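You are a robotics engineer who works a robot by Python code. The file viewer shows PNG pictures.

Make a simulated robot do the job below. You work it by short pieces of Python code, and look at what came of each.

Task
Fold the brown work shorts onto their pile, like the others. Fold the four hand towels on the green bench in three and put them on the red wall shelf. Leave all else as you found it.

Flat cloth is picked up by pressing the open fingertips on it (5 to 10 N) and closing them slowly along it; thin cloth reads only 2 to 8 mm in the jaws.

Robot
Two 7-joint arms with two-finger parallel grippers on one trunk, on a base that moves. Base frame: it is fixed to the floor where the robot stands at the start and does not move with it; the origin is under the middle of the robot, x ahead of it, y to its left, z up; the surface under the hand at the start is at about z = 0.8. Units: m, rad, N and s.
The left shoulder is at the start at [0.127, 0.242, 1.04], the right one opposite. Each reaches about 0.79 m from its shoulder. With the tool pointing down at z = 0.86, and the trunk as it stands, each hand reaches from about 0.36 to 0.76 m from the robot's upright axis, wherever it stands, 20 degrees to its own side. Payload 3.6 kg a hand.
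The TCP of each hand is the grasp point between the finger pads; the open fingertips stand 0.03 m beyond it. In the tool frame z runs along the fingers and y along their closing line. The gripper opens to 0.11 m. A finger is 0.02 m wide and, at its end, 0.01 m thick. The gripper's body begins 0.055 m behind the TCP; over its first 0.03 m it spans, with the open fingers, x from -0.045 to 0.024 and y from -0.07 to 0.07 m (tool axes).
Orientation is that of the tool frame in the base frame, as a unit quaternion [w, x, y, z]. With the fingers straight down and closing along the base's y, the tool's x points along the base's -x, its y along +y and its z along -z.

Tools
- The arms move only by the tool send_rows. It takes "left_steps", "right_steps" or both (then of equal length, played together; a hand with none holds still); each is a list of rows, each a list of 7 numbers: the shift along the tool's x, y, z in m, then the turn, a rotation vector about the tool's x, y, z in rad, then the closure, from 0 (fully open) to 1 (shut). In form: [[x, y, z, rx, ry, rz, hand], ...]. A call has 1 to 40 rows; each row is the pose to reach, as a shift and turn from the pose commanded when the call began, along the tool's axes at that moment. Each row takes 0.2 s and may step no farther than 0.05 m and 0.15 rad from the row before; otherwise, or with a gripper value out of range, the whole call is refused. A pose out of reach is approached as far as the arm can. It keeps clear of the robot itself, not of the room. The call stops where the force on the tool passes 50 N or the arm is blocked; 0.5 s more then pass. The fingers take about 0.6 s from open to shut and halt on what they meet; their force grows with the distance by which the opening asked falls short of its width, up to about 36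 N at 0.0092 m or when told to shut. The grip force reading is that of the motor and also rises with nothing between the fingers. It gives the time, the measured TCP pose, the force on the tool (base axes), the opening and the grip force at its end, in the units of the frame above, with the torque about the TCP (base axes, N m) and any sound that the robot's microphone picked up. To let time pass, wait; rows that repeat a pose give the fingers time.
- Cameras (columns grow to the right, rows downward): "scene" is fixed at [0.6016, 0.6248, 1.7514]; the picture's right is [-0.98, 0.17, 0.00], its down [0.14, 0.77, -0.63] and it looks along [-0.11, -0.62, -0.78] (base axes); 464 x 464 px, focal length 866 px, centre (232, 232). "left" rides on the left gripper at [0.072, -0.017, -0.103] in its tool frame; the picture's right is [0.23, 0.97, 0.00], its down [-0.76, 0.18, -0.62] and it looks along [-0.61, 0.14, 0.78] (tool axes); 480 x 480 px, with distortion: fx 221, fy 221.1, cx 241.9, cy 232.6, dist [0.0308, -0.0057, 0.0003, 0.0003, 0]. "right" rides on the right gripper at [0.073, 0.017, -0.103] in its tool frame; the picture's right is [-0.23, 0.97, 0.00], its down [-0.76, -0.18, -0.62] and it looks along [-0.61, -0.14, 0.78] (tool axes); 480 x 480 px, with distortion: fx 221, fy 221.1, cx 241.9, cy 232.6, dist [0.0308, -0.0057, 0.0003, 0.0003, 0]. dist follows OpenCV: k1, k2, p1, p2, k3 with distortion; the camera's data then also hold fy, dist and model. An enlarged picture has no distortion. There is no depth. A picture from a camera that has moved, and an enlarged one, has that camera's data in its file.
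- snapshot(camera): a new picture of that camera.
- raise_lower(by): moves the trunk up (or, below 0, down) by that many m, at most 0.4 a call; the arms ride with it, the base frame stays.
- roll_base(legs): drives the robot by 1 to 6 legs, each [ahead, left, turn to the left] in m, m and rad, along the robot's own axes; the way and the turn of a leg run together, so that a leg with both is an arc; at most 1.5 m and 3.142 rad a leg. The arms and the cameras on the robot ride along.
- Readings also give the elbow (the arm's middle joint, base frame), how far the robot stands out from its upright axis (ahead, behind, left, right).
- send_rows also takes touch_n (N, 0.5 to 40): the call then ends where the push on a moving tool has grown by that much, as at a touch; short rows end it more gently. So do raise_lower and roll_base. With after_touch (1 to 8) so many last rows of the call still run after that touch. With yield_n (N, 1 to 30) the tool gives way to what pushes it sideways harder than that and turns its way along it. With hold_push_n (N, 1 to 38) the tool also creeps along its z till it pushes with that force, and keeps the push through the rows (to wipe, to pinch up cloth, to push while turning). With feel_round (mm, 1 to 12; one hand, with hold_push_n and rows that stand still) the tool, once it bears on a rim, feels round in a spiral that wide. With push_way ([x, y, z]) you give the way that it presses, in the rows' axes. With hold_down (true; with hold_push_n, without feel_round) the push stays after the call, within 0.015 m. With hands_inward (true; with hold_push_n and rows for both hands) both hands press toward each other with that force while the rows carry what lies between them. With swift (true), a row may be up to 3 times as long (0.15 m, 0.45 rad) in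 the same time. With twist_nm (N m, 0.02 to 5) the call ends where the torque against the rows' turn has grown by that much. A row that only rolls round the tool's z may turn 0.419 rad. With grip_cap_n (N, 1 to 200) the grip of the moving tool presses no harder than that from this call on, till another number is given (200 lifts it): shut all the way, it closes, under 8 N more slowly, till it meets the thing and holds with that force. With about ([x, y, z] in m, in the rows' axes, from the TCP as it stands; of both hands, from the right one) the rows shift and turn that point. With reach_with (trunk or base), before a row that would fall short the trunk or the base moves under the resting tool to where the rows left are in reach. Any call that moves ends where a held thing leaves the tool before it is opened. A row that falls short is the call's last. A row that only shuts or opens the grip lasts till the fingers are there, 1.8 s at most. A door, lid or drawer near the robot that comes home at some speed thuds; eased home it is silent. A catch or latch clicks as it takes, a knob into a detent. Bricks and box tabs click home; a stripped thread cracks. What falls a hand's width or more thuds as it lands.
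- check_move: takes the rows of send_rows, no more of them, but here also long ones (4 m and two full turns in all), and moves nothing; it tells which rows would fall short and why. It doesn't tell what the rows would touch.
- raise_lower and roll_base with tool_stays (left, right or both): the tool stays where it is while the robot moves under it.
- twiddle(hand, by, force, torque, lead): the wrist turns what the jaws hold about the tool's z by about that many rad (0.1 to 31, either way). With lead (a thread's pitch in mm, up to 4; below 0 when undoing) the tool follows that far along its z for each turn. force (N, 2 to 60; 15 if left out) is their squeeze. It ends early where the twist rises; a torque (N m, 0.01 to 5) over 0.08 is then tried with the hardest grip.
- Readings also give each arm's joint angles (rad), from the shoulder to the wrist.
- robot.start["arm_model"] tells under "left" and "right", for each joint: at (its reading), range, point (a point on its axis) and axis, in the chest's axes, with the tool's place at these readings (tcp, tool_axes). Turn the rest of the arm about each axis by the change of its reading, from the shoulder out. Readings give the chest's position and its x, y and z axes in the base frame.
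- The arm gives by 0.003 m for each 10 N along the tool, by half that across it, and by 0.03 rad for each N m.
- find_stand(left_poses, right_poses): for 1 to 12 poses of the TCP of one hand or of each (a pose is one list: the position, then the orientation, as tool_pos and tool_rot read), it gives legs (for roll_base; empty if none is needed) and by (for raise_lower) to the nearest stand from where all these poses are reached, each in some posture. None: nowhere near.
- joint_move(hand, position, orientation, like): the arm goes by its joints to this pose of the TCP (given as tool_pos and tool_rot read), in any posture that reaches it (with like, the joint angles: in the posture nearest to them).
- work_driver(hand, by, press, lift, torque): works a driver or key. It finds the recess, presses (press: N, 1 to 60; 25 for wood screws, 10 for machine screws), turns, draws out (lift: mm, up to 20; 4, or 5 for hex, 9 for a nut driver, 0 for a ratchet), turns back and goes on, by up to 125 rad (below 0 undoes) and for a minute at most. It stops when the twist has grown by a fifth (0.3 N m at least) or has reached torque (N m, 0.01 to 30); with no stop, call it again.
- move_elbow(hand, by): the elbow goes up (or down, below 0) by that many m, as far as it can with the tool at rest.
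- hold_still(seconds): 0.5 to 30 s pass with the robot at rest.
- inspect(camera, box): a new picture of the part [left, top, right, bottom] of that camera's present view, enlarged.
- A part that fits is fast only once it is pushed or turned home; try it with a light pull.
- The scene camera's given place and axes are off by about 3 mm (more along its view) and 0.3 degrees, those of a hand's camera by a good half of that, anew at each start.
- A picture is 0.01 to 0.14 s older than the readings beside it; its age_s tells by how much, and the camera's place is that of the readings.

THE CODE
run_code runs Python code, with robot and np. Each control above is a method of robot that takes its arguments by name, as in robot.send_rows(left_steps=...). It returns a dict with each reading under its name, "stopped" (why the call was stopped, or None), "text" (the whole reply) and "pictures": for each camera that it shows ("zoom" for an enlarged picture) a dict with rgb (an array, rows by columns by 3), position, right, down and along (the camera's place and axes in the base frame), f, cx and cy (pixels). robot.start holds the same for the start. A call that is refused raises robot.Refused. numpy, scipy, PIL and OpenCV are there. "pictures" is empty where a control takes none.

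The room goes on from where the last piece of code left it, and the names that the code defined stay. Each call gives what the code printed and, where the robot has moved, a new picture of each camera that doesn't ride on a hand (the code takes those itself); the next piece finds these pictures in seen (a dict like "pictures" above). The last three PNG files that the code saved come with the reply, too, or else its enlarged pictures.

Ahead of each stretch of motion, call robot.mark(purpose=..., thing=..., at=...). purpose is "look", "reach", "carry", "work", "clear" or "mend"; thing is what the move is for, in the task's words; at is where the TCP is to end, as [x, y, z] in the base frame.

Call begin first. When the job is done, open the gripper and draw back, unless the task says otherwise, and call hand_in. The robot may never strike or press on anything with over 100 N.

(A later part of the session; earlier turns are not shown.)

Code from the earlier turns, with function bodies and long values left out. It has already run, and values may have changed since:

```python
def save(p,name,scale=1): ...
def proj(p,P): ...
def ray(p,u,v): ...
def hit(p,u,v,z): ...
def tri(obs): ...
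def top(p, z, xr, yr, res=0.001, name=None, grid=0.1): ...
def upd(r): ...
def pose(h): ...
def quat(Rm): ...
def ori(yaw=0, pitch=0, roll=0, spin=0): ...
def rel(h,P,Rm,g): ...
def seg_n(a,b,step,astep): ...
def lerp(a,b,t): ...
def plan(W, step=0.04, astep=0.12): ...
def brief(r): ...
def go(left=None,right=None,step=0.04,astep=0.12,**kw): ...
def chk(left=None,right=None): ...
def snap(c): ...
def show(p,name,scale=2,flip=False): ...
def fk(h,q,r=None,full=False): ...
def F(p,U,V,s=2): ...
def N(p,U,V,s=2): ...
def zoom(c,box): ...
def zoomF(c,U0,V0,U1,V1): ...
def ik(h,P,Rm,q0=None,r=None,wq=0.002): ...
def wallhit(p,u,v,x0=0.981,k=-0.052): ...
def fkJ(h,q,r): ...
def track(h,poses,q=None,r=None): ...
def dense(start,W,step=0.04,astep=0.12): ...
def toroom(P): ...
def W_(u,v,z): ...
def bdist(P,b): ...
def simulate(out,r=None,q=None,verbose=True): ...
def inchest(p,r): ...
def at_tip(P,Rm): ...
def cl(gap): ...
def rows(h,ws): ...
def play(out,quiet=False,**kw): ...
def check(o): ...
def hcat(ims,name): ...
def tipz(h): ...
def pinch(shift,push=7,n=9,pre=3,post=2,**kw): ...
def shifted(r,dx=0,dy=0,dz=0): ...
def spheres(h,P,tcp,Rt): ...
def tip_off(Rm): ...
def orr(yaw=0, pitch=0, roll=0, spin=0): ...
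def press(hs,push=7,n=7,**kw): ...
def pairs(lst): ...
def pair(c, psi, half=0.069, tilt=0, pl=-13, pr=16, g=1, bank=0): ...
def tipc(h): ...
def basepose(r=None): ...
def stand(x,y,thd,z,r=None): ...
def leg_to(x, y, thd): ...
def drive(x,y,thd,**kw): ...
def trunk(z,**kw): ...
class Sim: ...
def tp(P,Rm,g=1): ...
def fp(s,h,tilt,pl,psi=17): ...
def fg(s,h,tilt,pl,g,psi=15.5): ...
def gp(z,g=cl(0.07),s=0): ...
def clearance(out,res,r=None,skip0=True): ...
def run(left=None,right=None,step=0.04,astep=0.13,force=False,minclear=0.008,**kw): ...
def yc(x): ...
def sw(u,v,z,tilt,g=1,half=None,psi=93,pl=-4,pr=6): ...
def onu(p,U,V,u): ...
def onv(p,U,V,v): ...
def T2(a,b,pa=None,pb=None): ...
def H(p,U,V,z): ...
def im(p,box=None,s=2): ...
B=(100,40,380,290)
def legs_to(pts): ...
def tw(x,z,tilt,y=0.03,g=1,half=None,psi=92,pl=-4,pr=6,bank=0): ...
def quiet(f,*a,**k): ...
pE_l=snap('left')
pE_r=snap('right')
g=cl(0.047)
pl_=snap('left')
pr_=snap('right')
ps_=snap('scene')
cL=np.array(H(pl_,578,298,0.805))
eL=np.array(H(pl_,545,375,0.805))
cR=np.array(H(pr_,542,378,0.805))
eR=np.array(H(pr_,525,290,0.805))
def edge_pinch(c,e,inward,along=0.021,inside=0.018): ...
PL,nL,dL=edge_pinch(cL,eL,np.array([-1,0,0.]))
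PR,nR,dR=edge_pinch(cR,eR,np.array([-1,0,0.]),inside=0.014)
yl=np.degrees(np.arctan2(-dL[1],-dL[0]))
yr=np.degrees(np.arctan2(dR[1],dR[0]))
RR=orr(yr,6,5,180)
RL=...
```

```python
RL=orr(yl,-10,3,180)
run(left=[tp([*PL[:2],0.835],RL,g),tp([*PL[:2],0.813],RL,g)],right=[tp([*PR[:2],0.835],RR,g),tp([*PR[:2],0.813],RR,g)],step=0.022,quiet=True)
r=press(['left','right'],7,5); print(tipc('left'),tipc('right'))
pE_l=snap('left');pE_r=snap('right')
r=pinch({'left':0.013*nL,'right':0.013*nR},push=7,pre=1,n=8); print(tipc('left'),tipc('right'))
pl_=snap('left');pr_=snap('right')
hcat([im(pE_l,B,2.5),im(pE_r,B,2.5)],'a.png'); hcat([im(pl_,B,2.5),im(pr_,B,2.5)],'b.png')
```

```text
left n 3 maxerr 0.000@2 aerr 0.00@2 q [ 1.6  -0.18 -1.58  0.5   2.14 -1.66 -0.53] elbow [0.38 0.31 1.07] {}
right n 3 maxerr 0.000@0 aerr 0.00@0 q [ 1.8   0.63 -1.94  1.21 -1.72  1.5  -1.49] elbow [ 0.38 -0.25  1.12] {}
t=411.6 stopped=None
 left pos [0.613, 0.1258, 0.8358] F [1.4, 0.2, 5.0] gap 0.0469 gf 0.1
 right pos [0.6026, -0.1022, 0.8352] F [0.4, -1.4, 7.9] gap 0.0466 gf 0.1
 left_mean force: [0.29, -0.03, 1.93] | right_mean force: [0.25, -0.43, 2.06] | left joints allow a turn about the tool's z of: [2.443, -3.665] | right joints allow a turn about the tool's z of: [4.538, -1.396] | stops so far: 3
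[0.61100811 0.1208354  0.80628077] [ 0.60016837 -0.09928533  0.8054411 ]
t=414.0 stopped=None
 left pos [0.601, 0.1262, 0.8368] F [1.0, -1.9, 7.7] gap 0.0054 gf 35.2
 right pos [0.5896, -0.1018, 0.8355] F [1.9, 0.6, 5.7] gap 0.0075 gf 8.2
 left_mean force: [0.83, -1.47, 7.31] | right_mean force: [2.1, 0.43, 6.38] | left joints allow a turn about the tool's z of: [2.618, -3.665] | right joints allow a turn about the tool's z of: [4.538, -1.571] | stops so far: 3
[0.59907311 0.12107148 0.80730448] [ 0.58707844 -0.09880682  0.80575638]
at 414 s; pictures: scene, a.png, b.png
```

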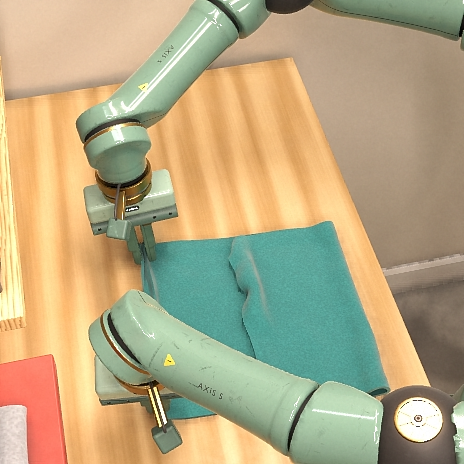

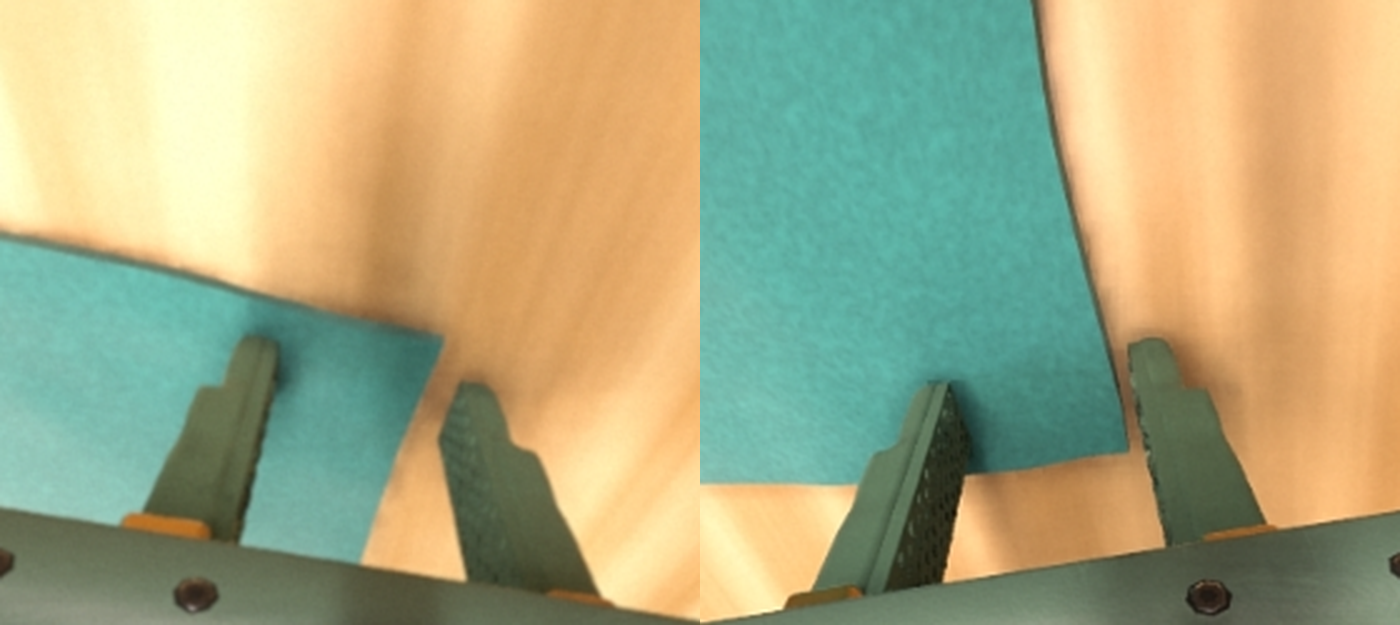

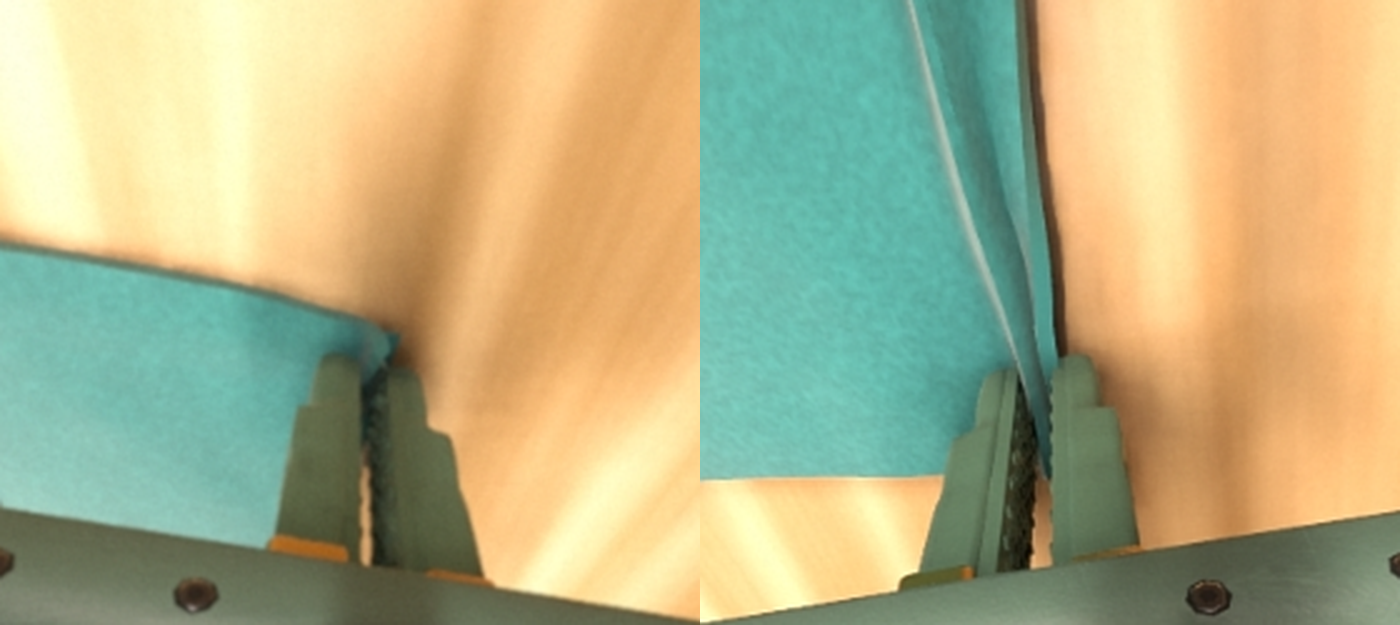

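```python
robot.mark(purpose='work',thing='teal hand towel: fold the far third over',at=[0.355,0.019,0.861])
HALF=np.linalg.norm((tipc('left')-tipc('right'))[:2])/2-0.0015; print(HALF)
arc=[tw(0.586,0.84,2,y=0.011,psi=88,pl=-8),tw(0.556,0.884,-8,y=0.012,psi=88.5),tw(0.527,0.9,-14,y=0.013,psi=89)]
dn=[tw(0.386,0.868,-20,y=0.018,psi=90),tw(0.365,0.835,-25,y=0.019,psi=90)]
S=Sim(); S.go(**pairs(arc)); S.stand(-0.12,0.134,2.7); S.go(**pairs(dn)); S.go(**pairs([tw(0.32,0.85,-25,y=0.019,psi=90),tw(0.335,0.885,-12,y=0.019,psi=90),tw(0.343,0.81,-10,y=0.019,psi=90)]))
```

```text
0.10860261331912321
left n 4 maxerr 0.000@1 aerr 0.00@3 q [ 1.86  0.16 -1.72  1.59  1.89 -1.57  0.28] elbow [0.39 0.41 1.15] {}
right n 4 maxerr 0.000@3 aerr 0.00@1 q [ 2.04  1.   -1.94  2.02 -2.07  1.38 -0.88] elbow [ 0.3  -0.35  1.17] {}
stand [-0.12  0.13  2.7   1.13] err 0.000 {'left': [0.41, 0.13, 0.93], 'right': [0.4, -0.1, 0.93]}
left n 1 maxerr 0.000@0 aerr 0.00@0 q [ 1.87  0.16 -1.72  1.59  1.89 -1.58  0.28] elbow [0.27 0.42 1.15] {}
right n 1 maxerr 0.000@0 aerr 0.00@0 q [ 2.04  1.   -1.94  2.02 -2.07  1.38 -0.88] elbow [ 0.19 -0.34  1.17] {}
left n 4 maxerr 0.000@0 aerr 0.00@1 q [ 1.79  0.17 -1.88  1.89  1.47 -1.52  0.68] elbow [0.27 0.42 1.12] {}
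right n 4 maxerr 0.000@1 aerr 0.00@3 q [ 1.88  1.11 -2.04  2.29 -2.58  1.24 -0.5 ] elbow [ 0.16 -0.36  1.13] {}
left n 6 maxerr 0.000@3 aerr 0.00@3 q [ 1.73  0.17 -1.84  1.76  1.71 -1.48  0.47] elbow [0.27 0.42 1.1 ] {}
right n 6 maxerr 0.000@2 aerr 0.00@2 q [ 1.88  1.04 -2.05  2.16 -2.24  1.25 -0.68] elbow [ 0.18 -0.35  1.13] {}
at 414 s; pictures: none, as the robot has not moved
```

```python
run(**pairs(arc),step=0.02,quiet=True); drive(-0.12,0.134,2.7); r=run(**pairs(dn),step=0.018)
pl_=snap('left');pr_=snap('right');ps_=snap('scene')
hcat([im(pl_,None,1.6),im(pr_,None,1.6)],'a.png'); top(ps_,0.812,(0.25,0.6),(-0.2,0.22),0.0005,'m.png',0.05); print(tipc('left'),tipc('right'))
```

```text
left n 7 maxerr 0.000@2 aerr 0.00@2 q [ 1.86  0.16 -1.71  1.59  1.89 -1.58  0.28] elbow [0.39 0.41 1.15] {}
right n 7 maxerr 0.000@2 aerr 0.00@2 q [ 2.03  1.   -1.93  2.02 -2.07  1.39 -0.88] elbow [ 0.3  -0.35  1.16] {}
base [-0.118  0.135] 2.7 z 1.1301 stopped None []
left n 6 maxerr 0.000@2 aerr 0.00@2 q [ 1.78  0.17 -1.87  1.9   1.47 -1.54  0.69] elbow [0.28 0.42 1.12] {}
right n 6 maxerr 0.000@2 aerr 0.00@5 q [ 1.85  1.12 -2.02  2.3  -2.59  1.25 -0.5 ] elbow [ 0.16 -0.36  1.13] {}
t=419.8 stopped=None
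 left pos [0.3523, 0.13, 0.8629] F [-0.1, -0.7, 0.2] gap 0.0051 gf 34.7
 right pos [0.3516, -0.0921, 0.8626] F [0.3, -0.6, 0.5] gap 0.0071 gf 6.5
 left joints allow a turn about the tool's z of: [3.665, -2.269] | right joints allow a turn about the tool's z of: [4.014, -2.793] | stops so far: 3
[0.36495474 0.12808667 0.83576706] [ 0.36418899 -0.0891077   0.83553409]
at 420 s; pictures: scene, a.png, m.png
```

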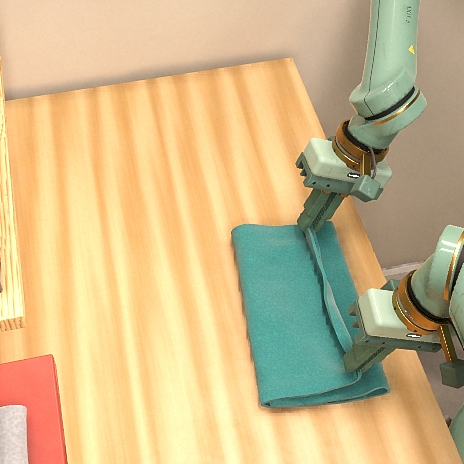

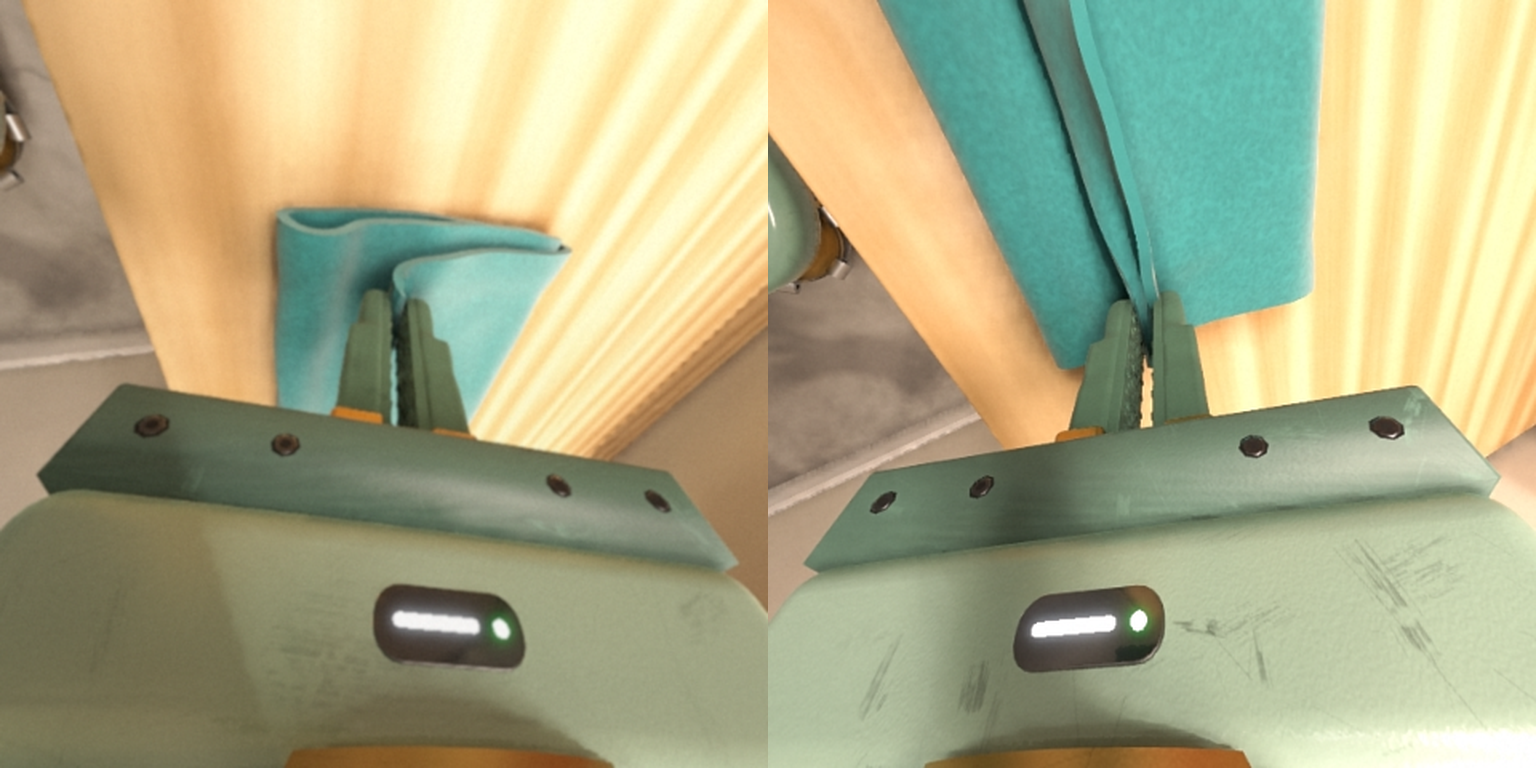

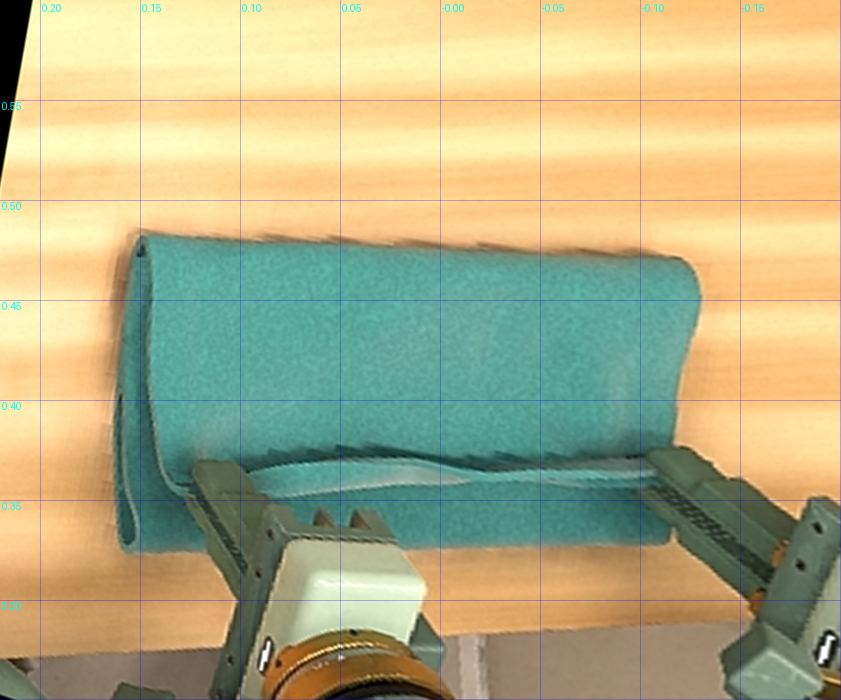

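```python
k=dict(y=0.022,psi=90)
rl=[tw(0.361,0.834,-25,g=0.82,**k),tw(0.34,0.838,-25,g=0.68,**k),tw(0.32,0.85,-24,g=0.6,**k)]
r=run(**pairs(rl),step=0.012,quiet=True)
robot.mark(purpose='reach',thing='teal hand towel, near side of the folded packet',at=[0.345,0.022,0.84])
r=run(**pairs([tw(0.338,0.878,-12,y=0.022,psi=91,half=0.102,g=cl(0.064))]),step=0.02)
pl_=snap('left');pr_=snap('right');ps_=snap('scene')
show(pl_,'l.png');show(pr_,'r.png'); top(ps_,0.812,(0.25,0.6),(-0.2,0.22),0.0005,'m.png',0.05); print(tipc('left'),tipc('right'))
```

```text
left n 5 maxerr 0.000@2 aerr 0.00@0 q [ 1.83  0.17 -1.87  2.05  1.53 -1.62  0.85] elbow [0.28 0.42 1.13] {}
right n 5 maxerr 0.000@4 aerr 0.00@2 q [ 1.87  1.18 -2.02  2.47 -2.64  1.36 -0.48] elbow [ 0.14 -0.37  1.13] {}
left n 3 maxerr 0.000@0 aerr 0.00@0 q [ 1.86  0.18 -1.77  1.86  1.85 -1.58  0.58] elbow [0.28 0.42 1.15] {}
right n 3 maxerr 0.000@0 aerr 0.00@0 q [ 1.97  1.09 -1.93  2.27 -2.19  1.42 -0.75] elbow [ 0.17 -0.36  1.15] {}
 arms (0.054, 'box', 'cam', 2)
t=422.5 stopped=None
 left pos [0.3302, 0.1252, 0.9069] F [-0.3, -0.2, 0.6] gap 0.0643 gf 0.0
 right pos [0.3341, -0.0832, 0.9067] F [0.3, -0.5, 0.1] gap 0.0643 gf 0.0
 left joints allow a turn about the tool's z of: [3.665, -3.316] | right joints allow a turn about the tool's z of: [4.363, -2.443] | stops so far: 3
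[0.33620287 0.12312463 0.87758007] [ 0.34016586 -0.07995778  0.87749909]
at 422 s; pictures: scene, l.png, r.png, m.png
```

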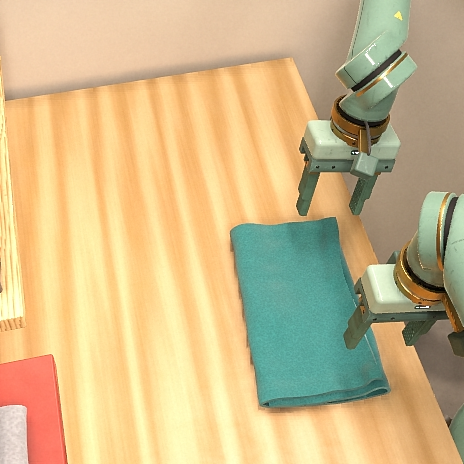

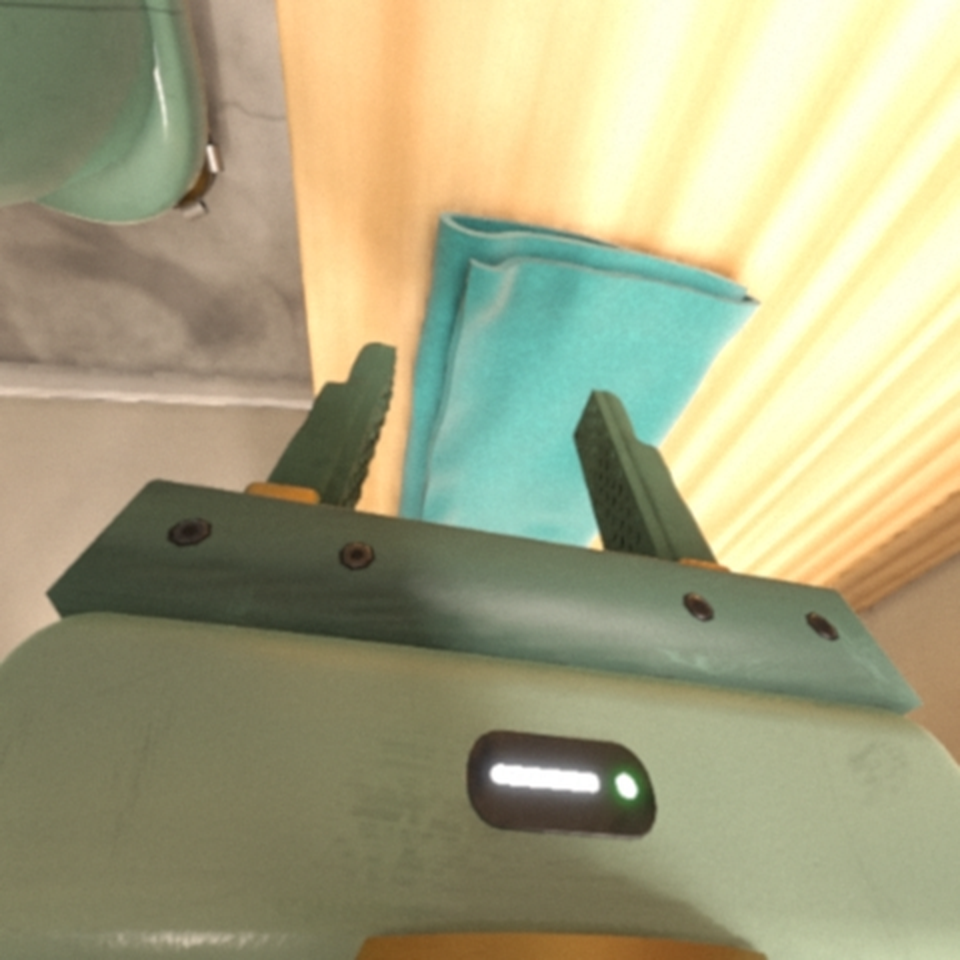

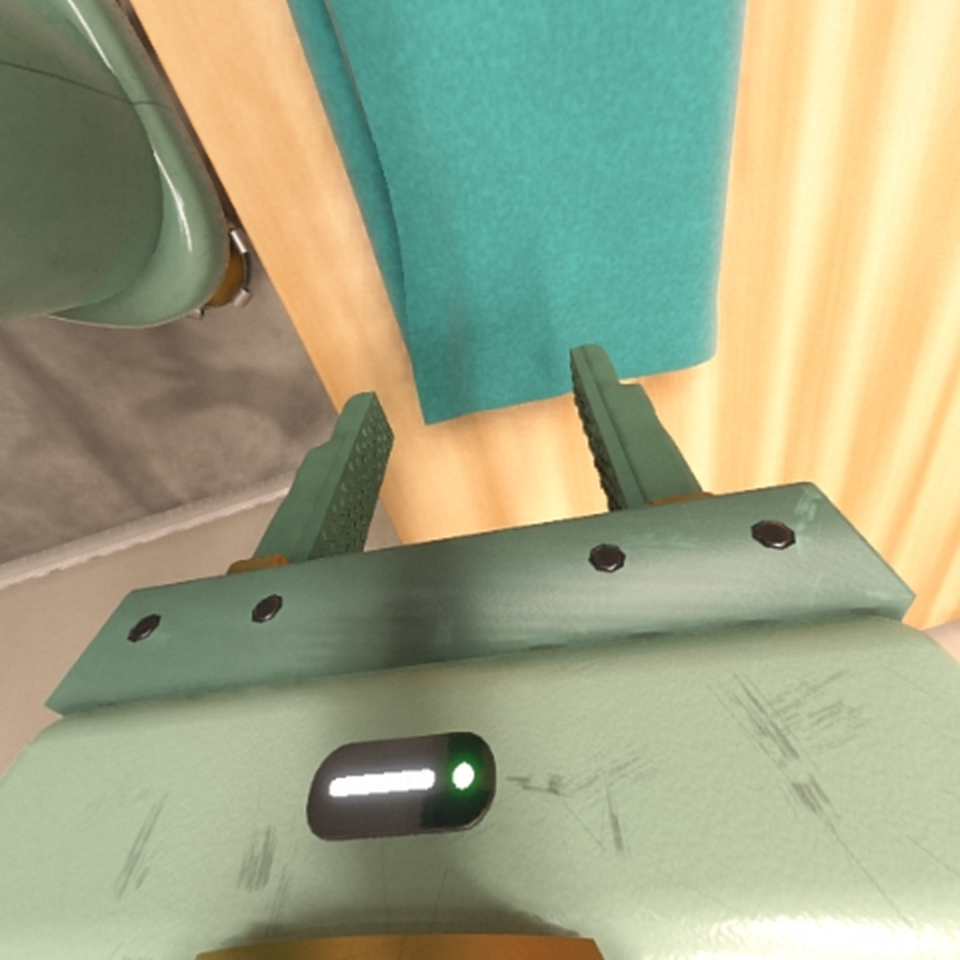

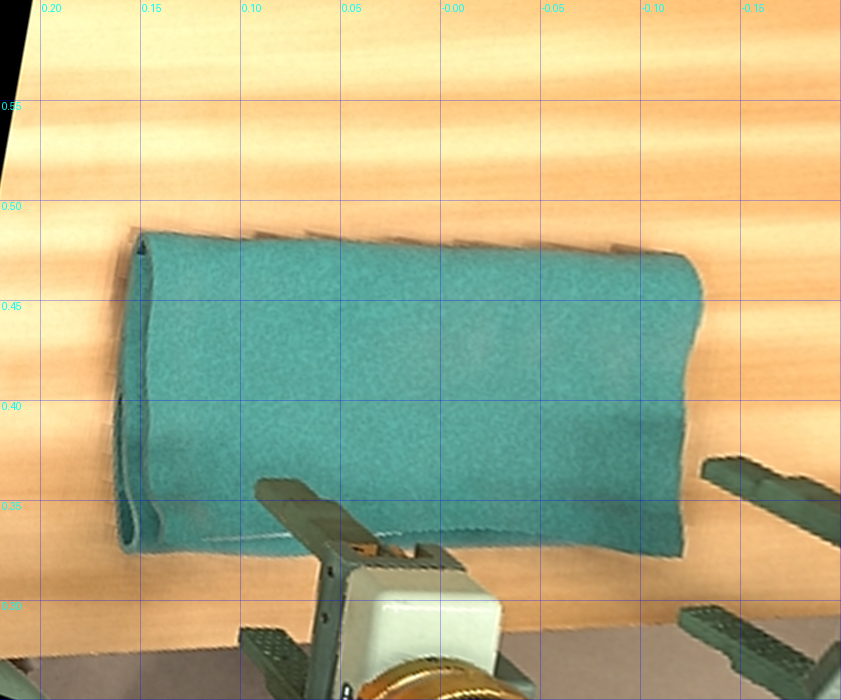

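```python
a=[H(pl_,*q,0.81) for q in((441,217),(424,330),(408,440))]; b=[H(pr_,*q,0.812) for q in((425,423),(385,280),(340,150))]
print(a,b)
xl=np.interp(0.122,[a[2][1],a[1][1],a[0][1]],[a[2][0],a[1][0],a[0][0]]); xr=np.interp(-0.08,[q[1] for q in b],[q[0] for q in b])+0.003
g=cl(0.064); RL=orr(91,-4,-10,180); RR=orr(91,6,-10,180); print(xl,xr)
PL=[xl+0.026,0.122]; PR=[xr+0.026,-0.08]
run(left=[tp([*PL,0.845],RL,g),tp([*PL,0.819],RL,g)],right=[tp([*PR,0.845],RR,g),tp([*PR,0.819],RR,g)],step=0.02,quiet=True)
r=press(['left','right'],7,5); print(tipc('left'),tipc('right'))
pE_l=snap('left');pE_r=snap('right')
r=pinch({'left':[0.016,0,0],'right':[0.016,0,0]},push=7,pre=1,n=9); print(tipc('left'),tipc('right'))
pl_=snap('left');pr_=snap('right')
hcat([im(pE_l,B,2.5),im(pE_r,B,2.5)],'a.png'); hcat([im(pl_,B,2.5),im(pr_,B,2.5)],'b.png')
```

```text
[[0.324, 0.156, 0.81], [0.324, 0.109, 0.81], [0.325, 0.042, 0.81]] [[0.313, -0.114, 0.812], [0.316, -0.046, 0.812], [0.314, -0.0, 0.812]]
0.324 0.3175
left n 4 maxerr 0.000@3 aerr 0.00@3 q [ 1.72  0.16 -1.8   1.74  1.74 -1.52  0.48] elbow [0.28 0.42 1.1 ] {}
right n 4 maxerr 0.000@0 aerr 0.00@0 q [ 1.86  1.03 -2.    2.18 -2.24  1.29 -0.69] elbow [ 0.18 -0.35  1.13] {}
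 arms (0.051, 'box', 'cam', 1)
t=424.9 stopped=None
 left pos [0.3473, 0.1245, 0.8403] F [-0.6, -0.1, 1.6] gap 0.0643 gf 0.1
 right pos [0.3403, -0.0827, 0.8401] F [-0.8, -3.4, 6.1] gap 0.0643 gf 0.0
 left_mean force: [-0.25, -0.21, 0.86] | right_mean force: [0.15, -0.52, 0.98] | left joints allow a turn about the tool's z of: [3.491, -2.618] | right joints allow a turn about the tool's z of: [4.189, -2.618] | stops so far: 3
[0.35267343 0.12254605 0.8108499 ] [ 0.34536823 -0.07922841  0.81073572]
t=427.8 stopped=None
 left pos [0.3624, 0.1236, 0.8387] F [-1.9, -0.4, 6.5] gap 0.0109 gf 33.2
 right pos [0.3556, -0.0813, 0.8407] F [-1.9, -0.6, 6.8] gap 0.0102 gf 33.8
 left_mean force: [-2.09, -0.46, 6.59] | right_mean force: [-1.93, -0.49, 7.14] | left joints allow a turn about the tool's z of: [3.316, -2.618] | right joints allow a turn about the tool's z of: [4.363, -2.443] | stops so far: 3
[0.36785388 0.12172351 0.80925965] [ 0.36090846 -0.07780709  0.81138073]
at 429 s; pictures: scene, a.png, b.png
```

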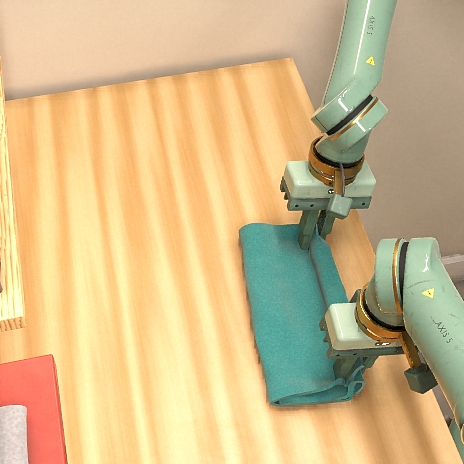

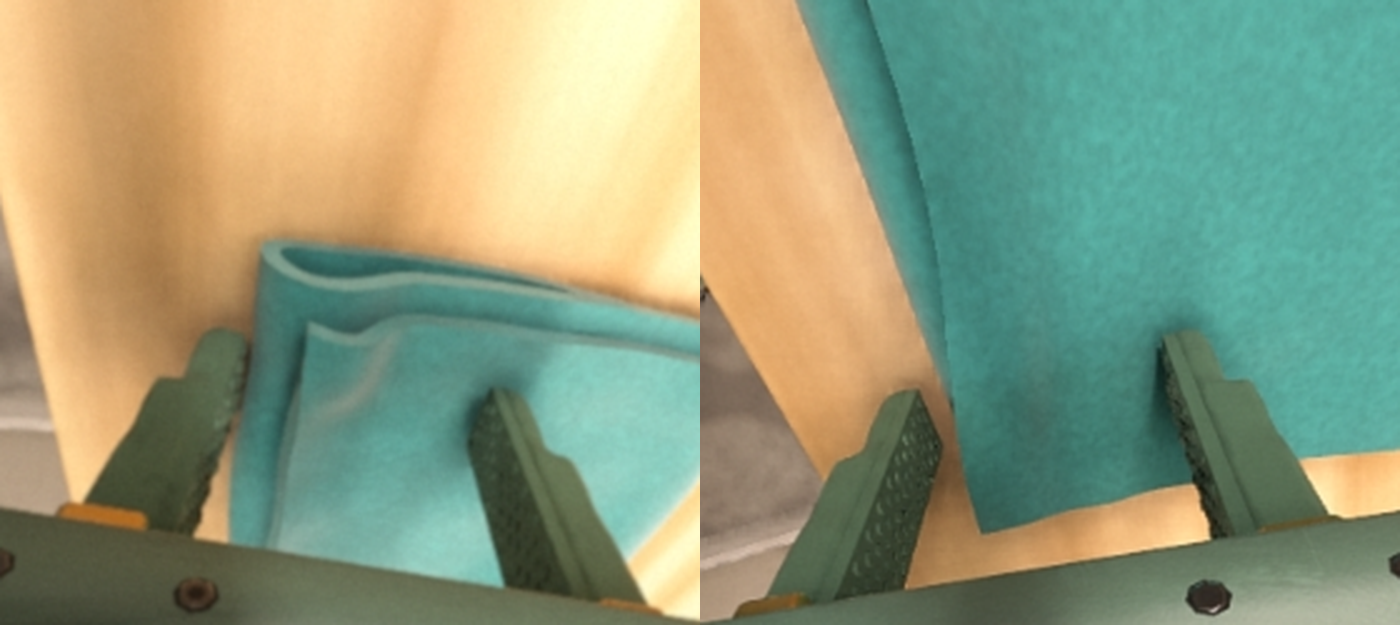

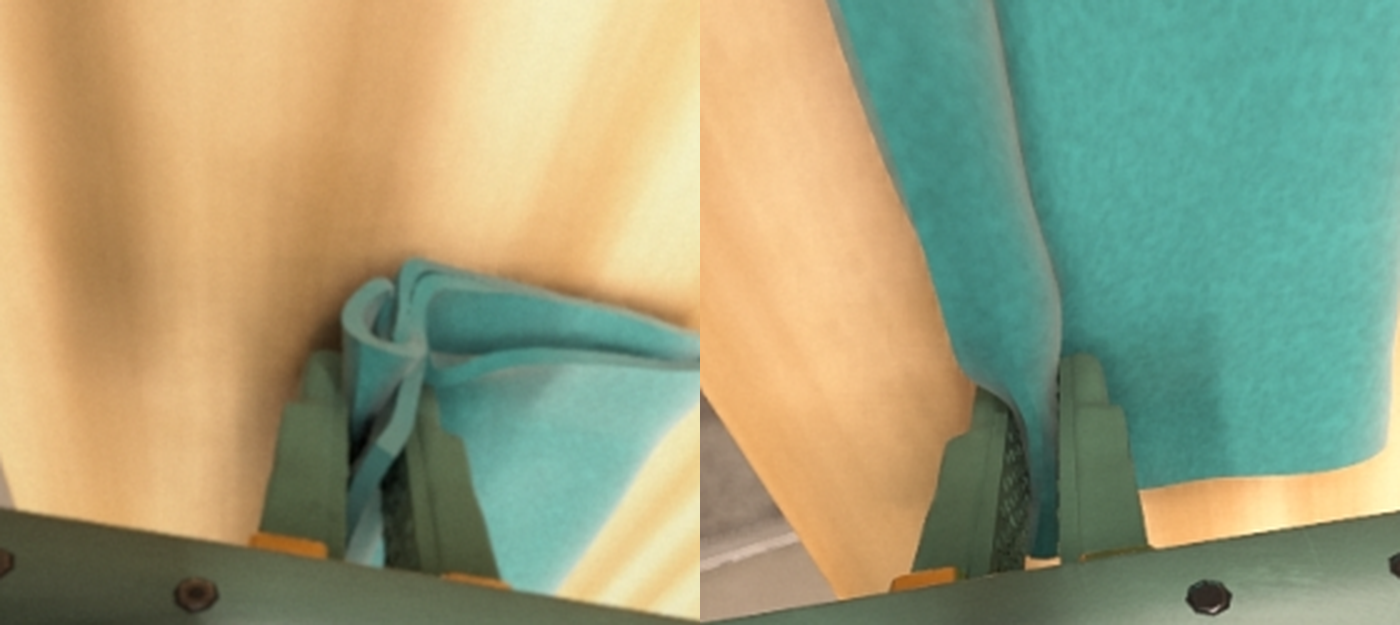

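```python
HALF=np.linalg.norm((tipc('left')-tipc('right'))[:2])/2-0.001; print(HALF)
lift=[tw(0.39,0.86,-14,y=0.025,psi=89),tw(0.42,0.93,-28,y=0.07,psi=91),tw(0.44,1.0,-50,y=0.15,psi=93)]
S=Sim(); S.go(**pairs(lift)); S.stand(z=1.43); S.stand(0.045,0.725,3)
def shelf_in(v,dz=0): return [sw(0.66,v,1.297+dz,-60),sw(0.78,v,1.292+dz,-69),sw(0.85,v,1.282+dz,-70),sw(0.852,v,1.262+dz,-68)]
def shelf_lay(v,dz=0): return [sw(0.845,v,1.245+dz,-66),sw(0.826,v,1.229+dz,-62),sw(0.797,v,1.21+dz,-54),sw(0.768,v,1.193+dz,-46)]
S.go(**pairs(shelf_in(0.715)+shelf_lay(0.715)))
```

```text
0.0988257245748411
left n 8 maxerr 0.000@7 aerr 0.00@7 q [ 2.03  0.57 -1.79  2.19  1.32 -1.67  0.66] elbow [0.23 0.54 1.19] {}
right n 8 maxerr 0.000@5 aerr 0.00@5 q [ 2.09  0.67 -1.87  2.23 -2.78  1.51 -0.3 ] elbow [ 0.25 -0.26  1.2 ] {}
 arms (0.048, 'box', 'cam', 1)
stand [-0.12  0.13  2.67  1.43] err 0.000 {'left': [0.41, 0.25, 1.32], 'right': [0.42, 0.05, 1.32]}
left n 1 maxerr 0.000@0 aerr 0.00@0 q [ 1.83  0.52 -1.83  1.92  1.25 -1.44  0.43] elbow [0.16 0.52 1.49] {}
right n 1 maxerr 0.000@0 aerr 0.00@0 q [ 1.88  0.6  -1.89  1.96 -2.67  1.3  -0.37] elbow [ 0.19 -0.25  1.5 ] {}
 arms (0.048, 'box', 'cam', 0)
stand [0.04 0.72 3.   1.43] err 0.000 {'left': [0.58, 0.84, 1.32], 'right': [0.59, 0.64, 1.32]}
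left n 1 maxerr 0.000@0 aerr 0.00@0 q [ 1.83  0.52 -1.83  1.92  1.25 -1.44  0.43] elbow [0.33 1.11 1.49] {}
right n 1 maxerr 0.000@0 aerr 0.00@0 q [ 1.88  0.6  -1.89  1.96 -2.67  1.3  -0.37] elbow [0.35 0.34 1.5 ] {}
 arms (0.048, 'box', 'cam', 0)
left n 14 maxerr 0.000@8 aerr 0.00@6 q [ 1.63  0.28 -1.95  1.2   1.19 -0.92 -0.02] elbow [0.36 1.04 1.43] {'red': (0.02, 'body', 11), 'cab': (0.045, 'body', 4)}
right n 14 maxerr 0.004@4 aerr 0.04@4 q [ 1.91  0.11 -2.55  1.23 -2.07  0.47 -0.09] elbow [0.39 0.48 1.51] {'red': (0.019, 'body', 11), 'cab': (0.041, 'body', 4)}
 arms (0.045, 'box', 'cam', 4)
at 429 s; pictures: none, as the robot has not moved
```

```python
robot.mark(purpose='carry',thing='teal hand towel (folded in three) to the red wall shelf',at=list(W_(0.745,0.715,1.215)))
r=run(**pairs(lift),step=0.03); ps1=snap('scene')
trunk(1.43); drive(0.045,0.725,3)
pl_=snap('left');pr_=snap('right')
show(pl_,'l.png');show(pr_,'r.png');show(ps1,'s.png')
print(toroom(tipc('left')),toroom(tipc('right')))
```

```text
left n 9 maxerr 0.000@8 aerr 0.00@8 q [ 2.03  0.57 -1.79  2.19  1.32 -1.68  0.66] elbow [0.23 0.54 1.19] {}
right n 9 maxerr 0.000@5 aerr 0.00@5 q [ 2.09  0.67 -1.87  2.23 -2.78  1.52 -0.31] elbow [ 0.25 -0.26  1.2 ] {}
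 arms (0.048, 'box', 'cam', 1)
t=432.1 stopped=None
 left pos [0.4134, 0.2505, 1.0164] F [0.1, -1.3, 0.3] gap 0.0105 gf 32.8
 right pos [0.4248, 0.0473, 1.0148] F [0.4, -0.5, 0.0] gap 0.0092 gf 30.8
 left joints allow a turn about the tool's z of: [4.014, -2.443] | right joints allow a turn about the tool's z of: [3.491, -3.491] | stops so far: 3
chest [-0.1081, 0.135, 1.4272] stopped None []
base [0.044 0.727] 3.2 z 1.4273 stopped None []
[0.63610632 0.81488306 1.29448088] [0.63898525 0.61713326 1.2934195 ]
at 441 s; pictures: scene, l.png, r.png, s.png
```

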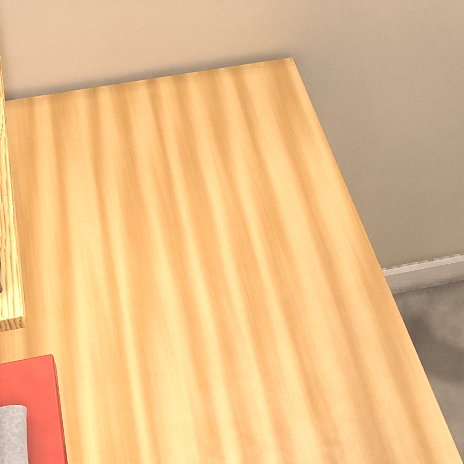

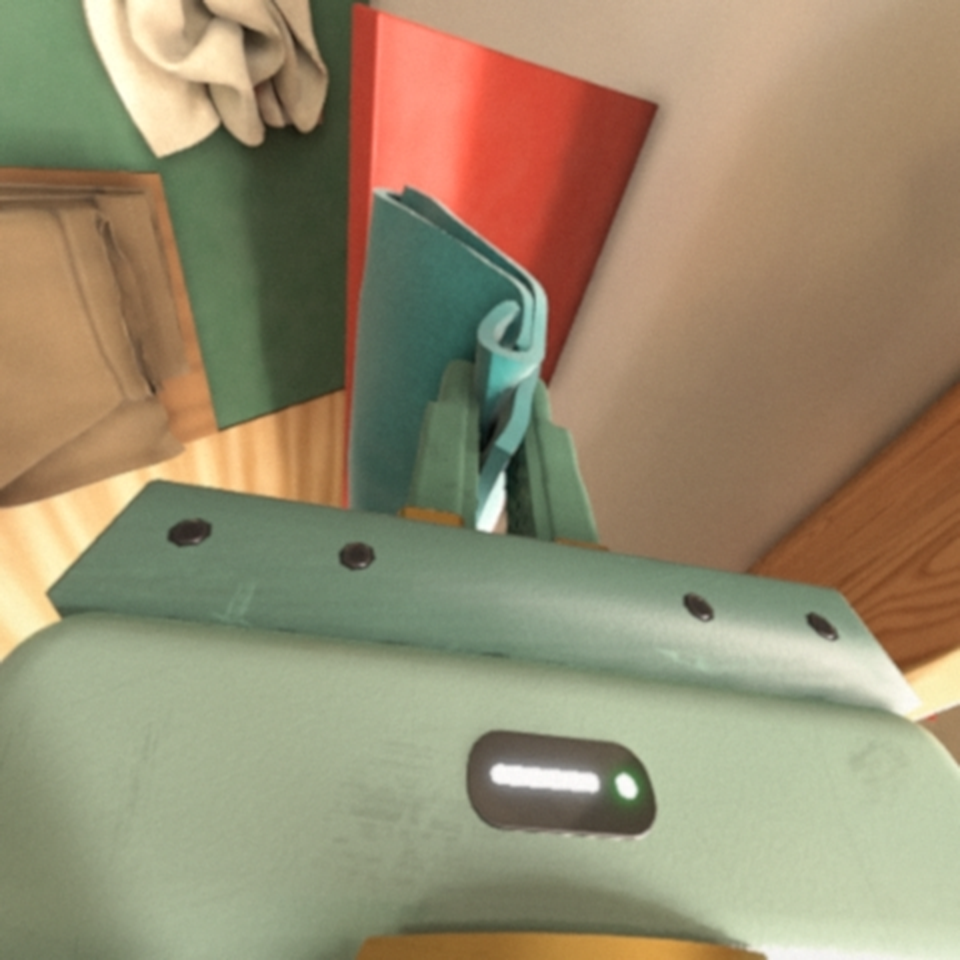

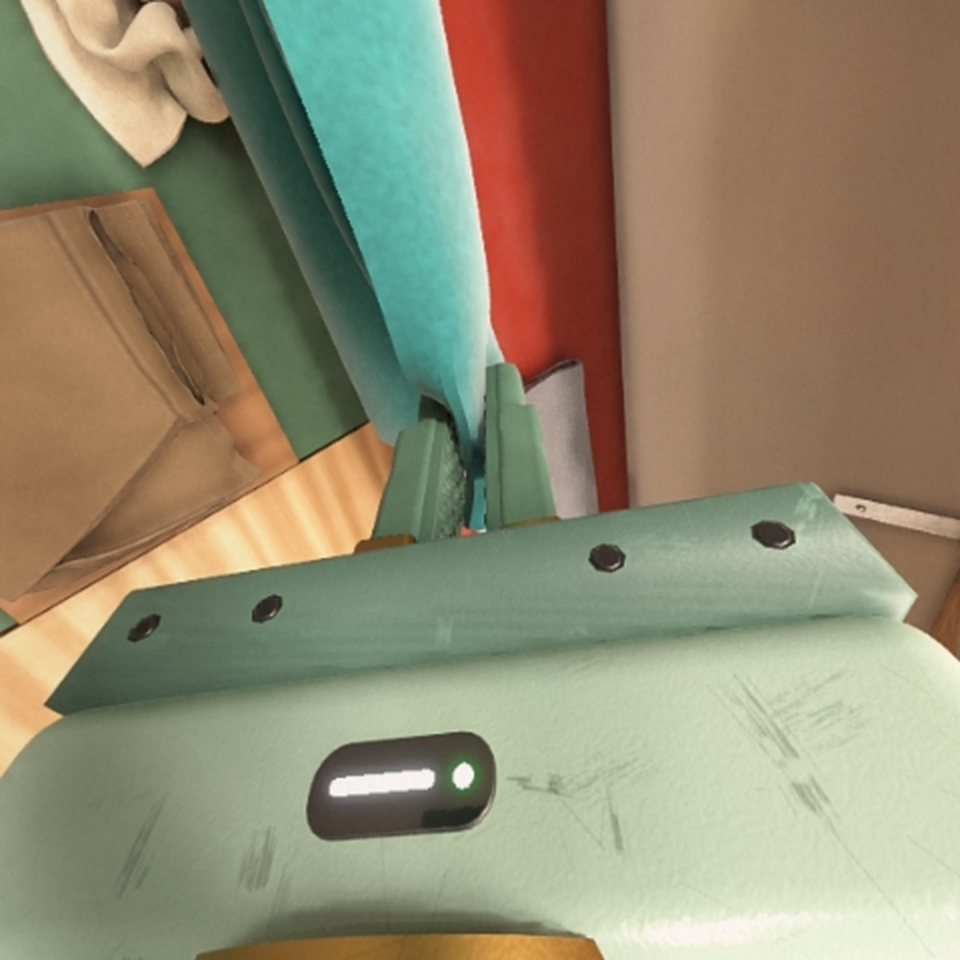

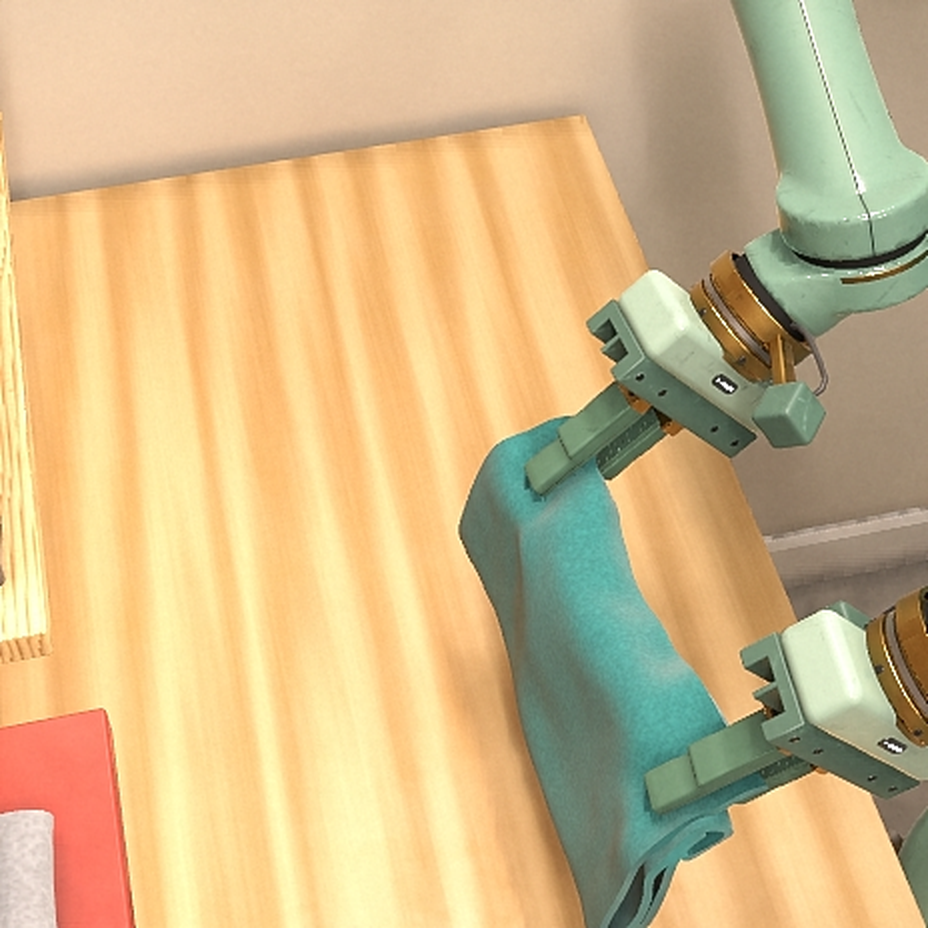

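```python
v=0.715
w=[sw(0.70,v,1.295,-60),sw(0.79,v,1.29,-67),sw(0.852,v,1.28,-67),sw(0.855,v,1.26,-66)]+shelf_lay(v)
r=run(**pairs(w),step=0.018)
pl_=snap('left');pr_=snap('right')
show(pl_,'l.png');show(pr_,'r.png')
print(toroom(tipc('left')),toroom(tipc('right')))
```

```text
left n 23 maxerr 0.000@14 aerr 0.00@15 q [ 1.47  0.3  -1.64  1.19  1.1  -1.09 -0.13] elbow [0.36 1.05 1.39] {'red': (0.02, 'body', 20), 'cab': (0.038, 'wrist', 12)}
right n 23 maxerr 0.000@8 aerr 0.00@8 q [ 1.91  0.13 -2.53  1.24 -2.08  0.48 -0.1 ] elbow [0.39 0.48 1.5 ] {'red': (0.019, 'body', 20), 'cab': (0.038, 'wrist', 12)}
 arms (0.047, 'box', 'cam', 0)
t=446.7 stopped=None
 left pos [0.7033, 0.853, 1.2139] F [-0.2, -1.1, 0.4] gap 0.0105 gf 32.0
 right pos [0.7144, 0.6496, 1.2137] F [0.7, -0.4, 0.0] gap 0.0092 gf 29.6
 left joints allow a turn about the tool's z of: [3.142, -4.014] | right joints allow a turn about the tool's z of: [4.014, -2.967] | stops so far: 3
[0.76798726 0.81362532 1.1933078 ] [0.76844539 0.61522188 1.19309472]
at 447 s; pictures: scene, l.png, r.png
```

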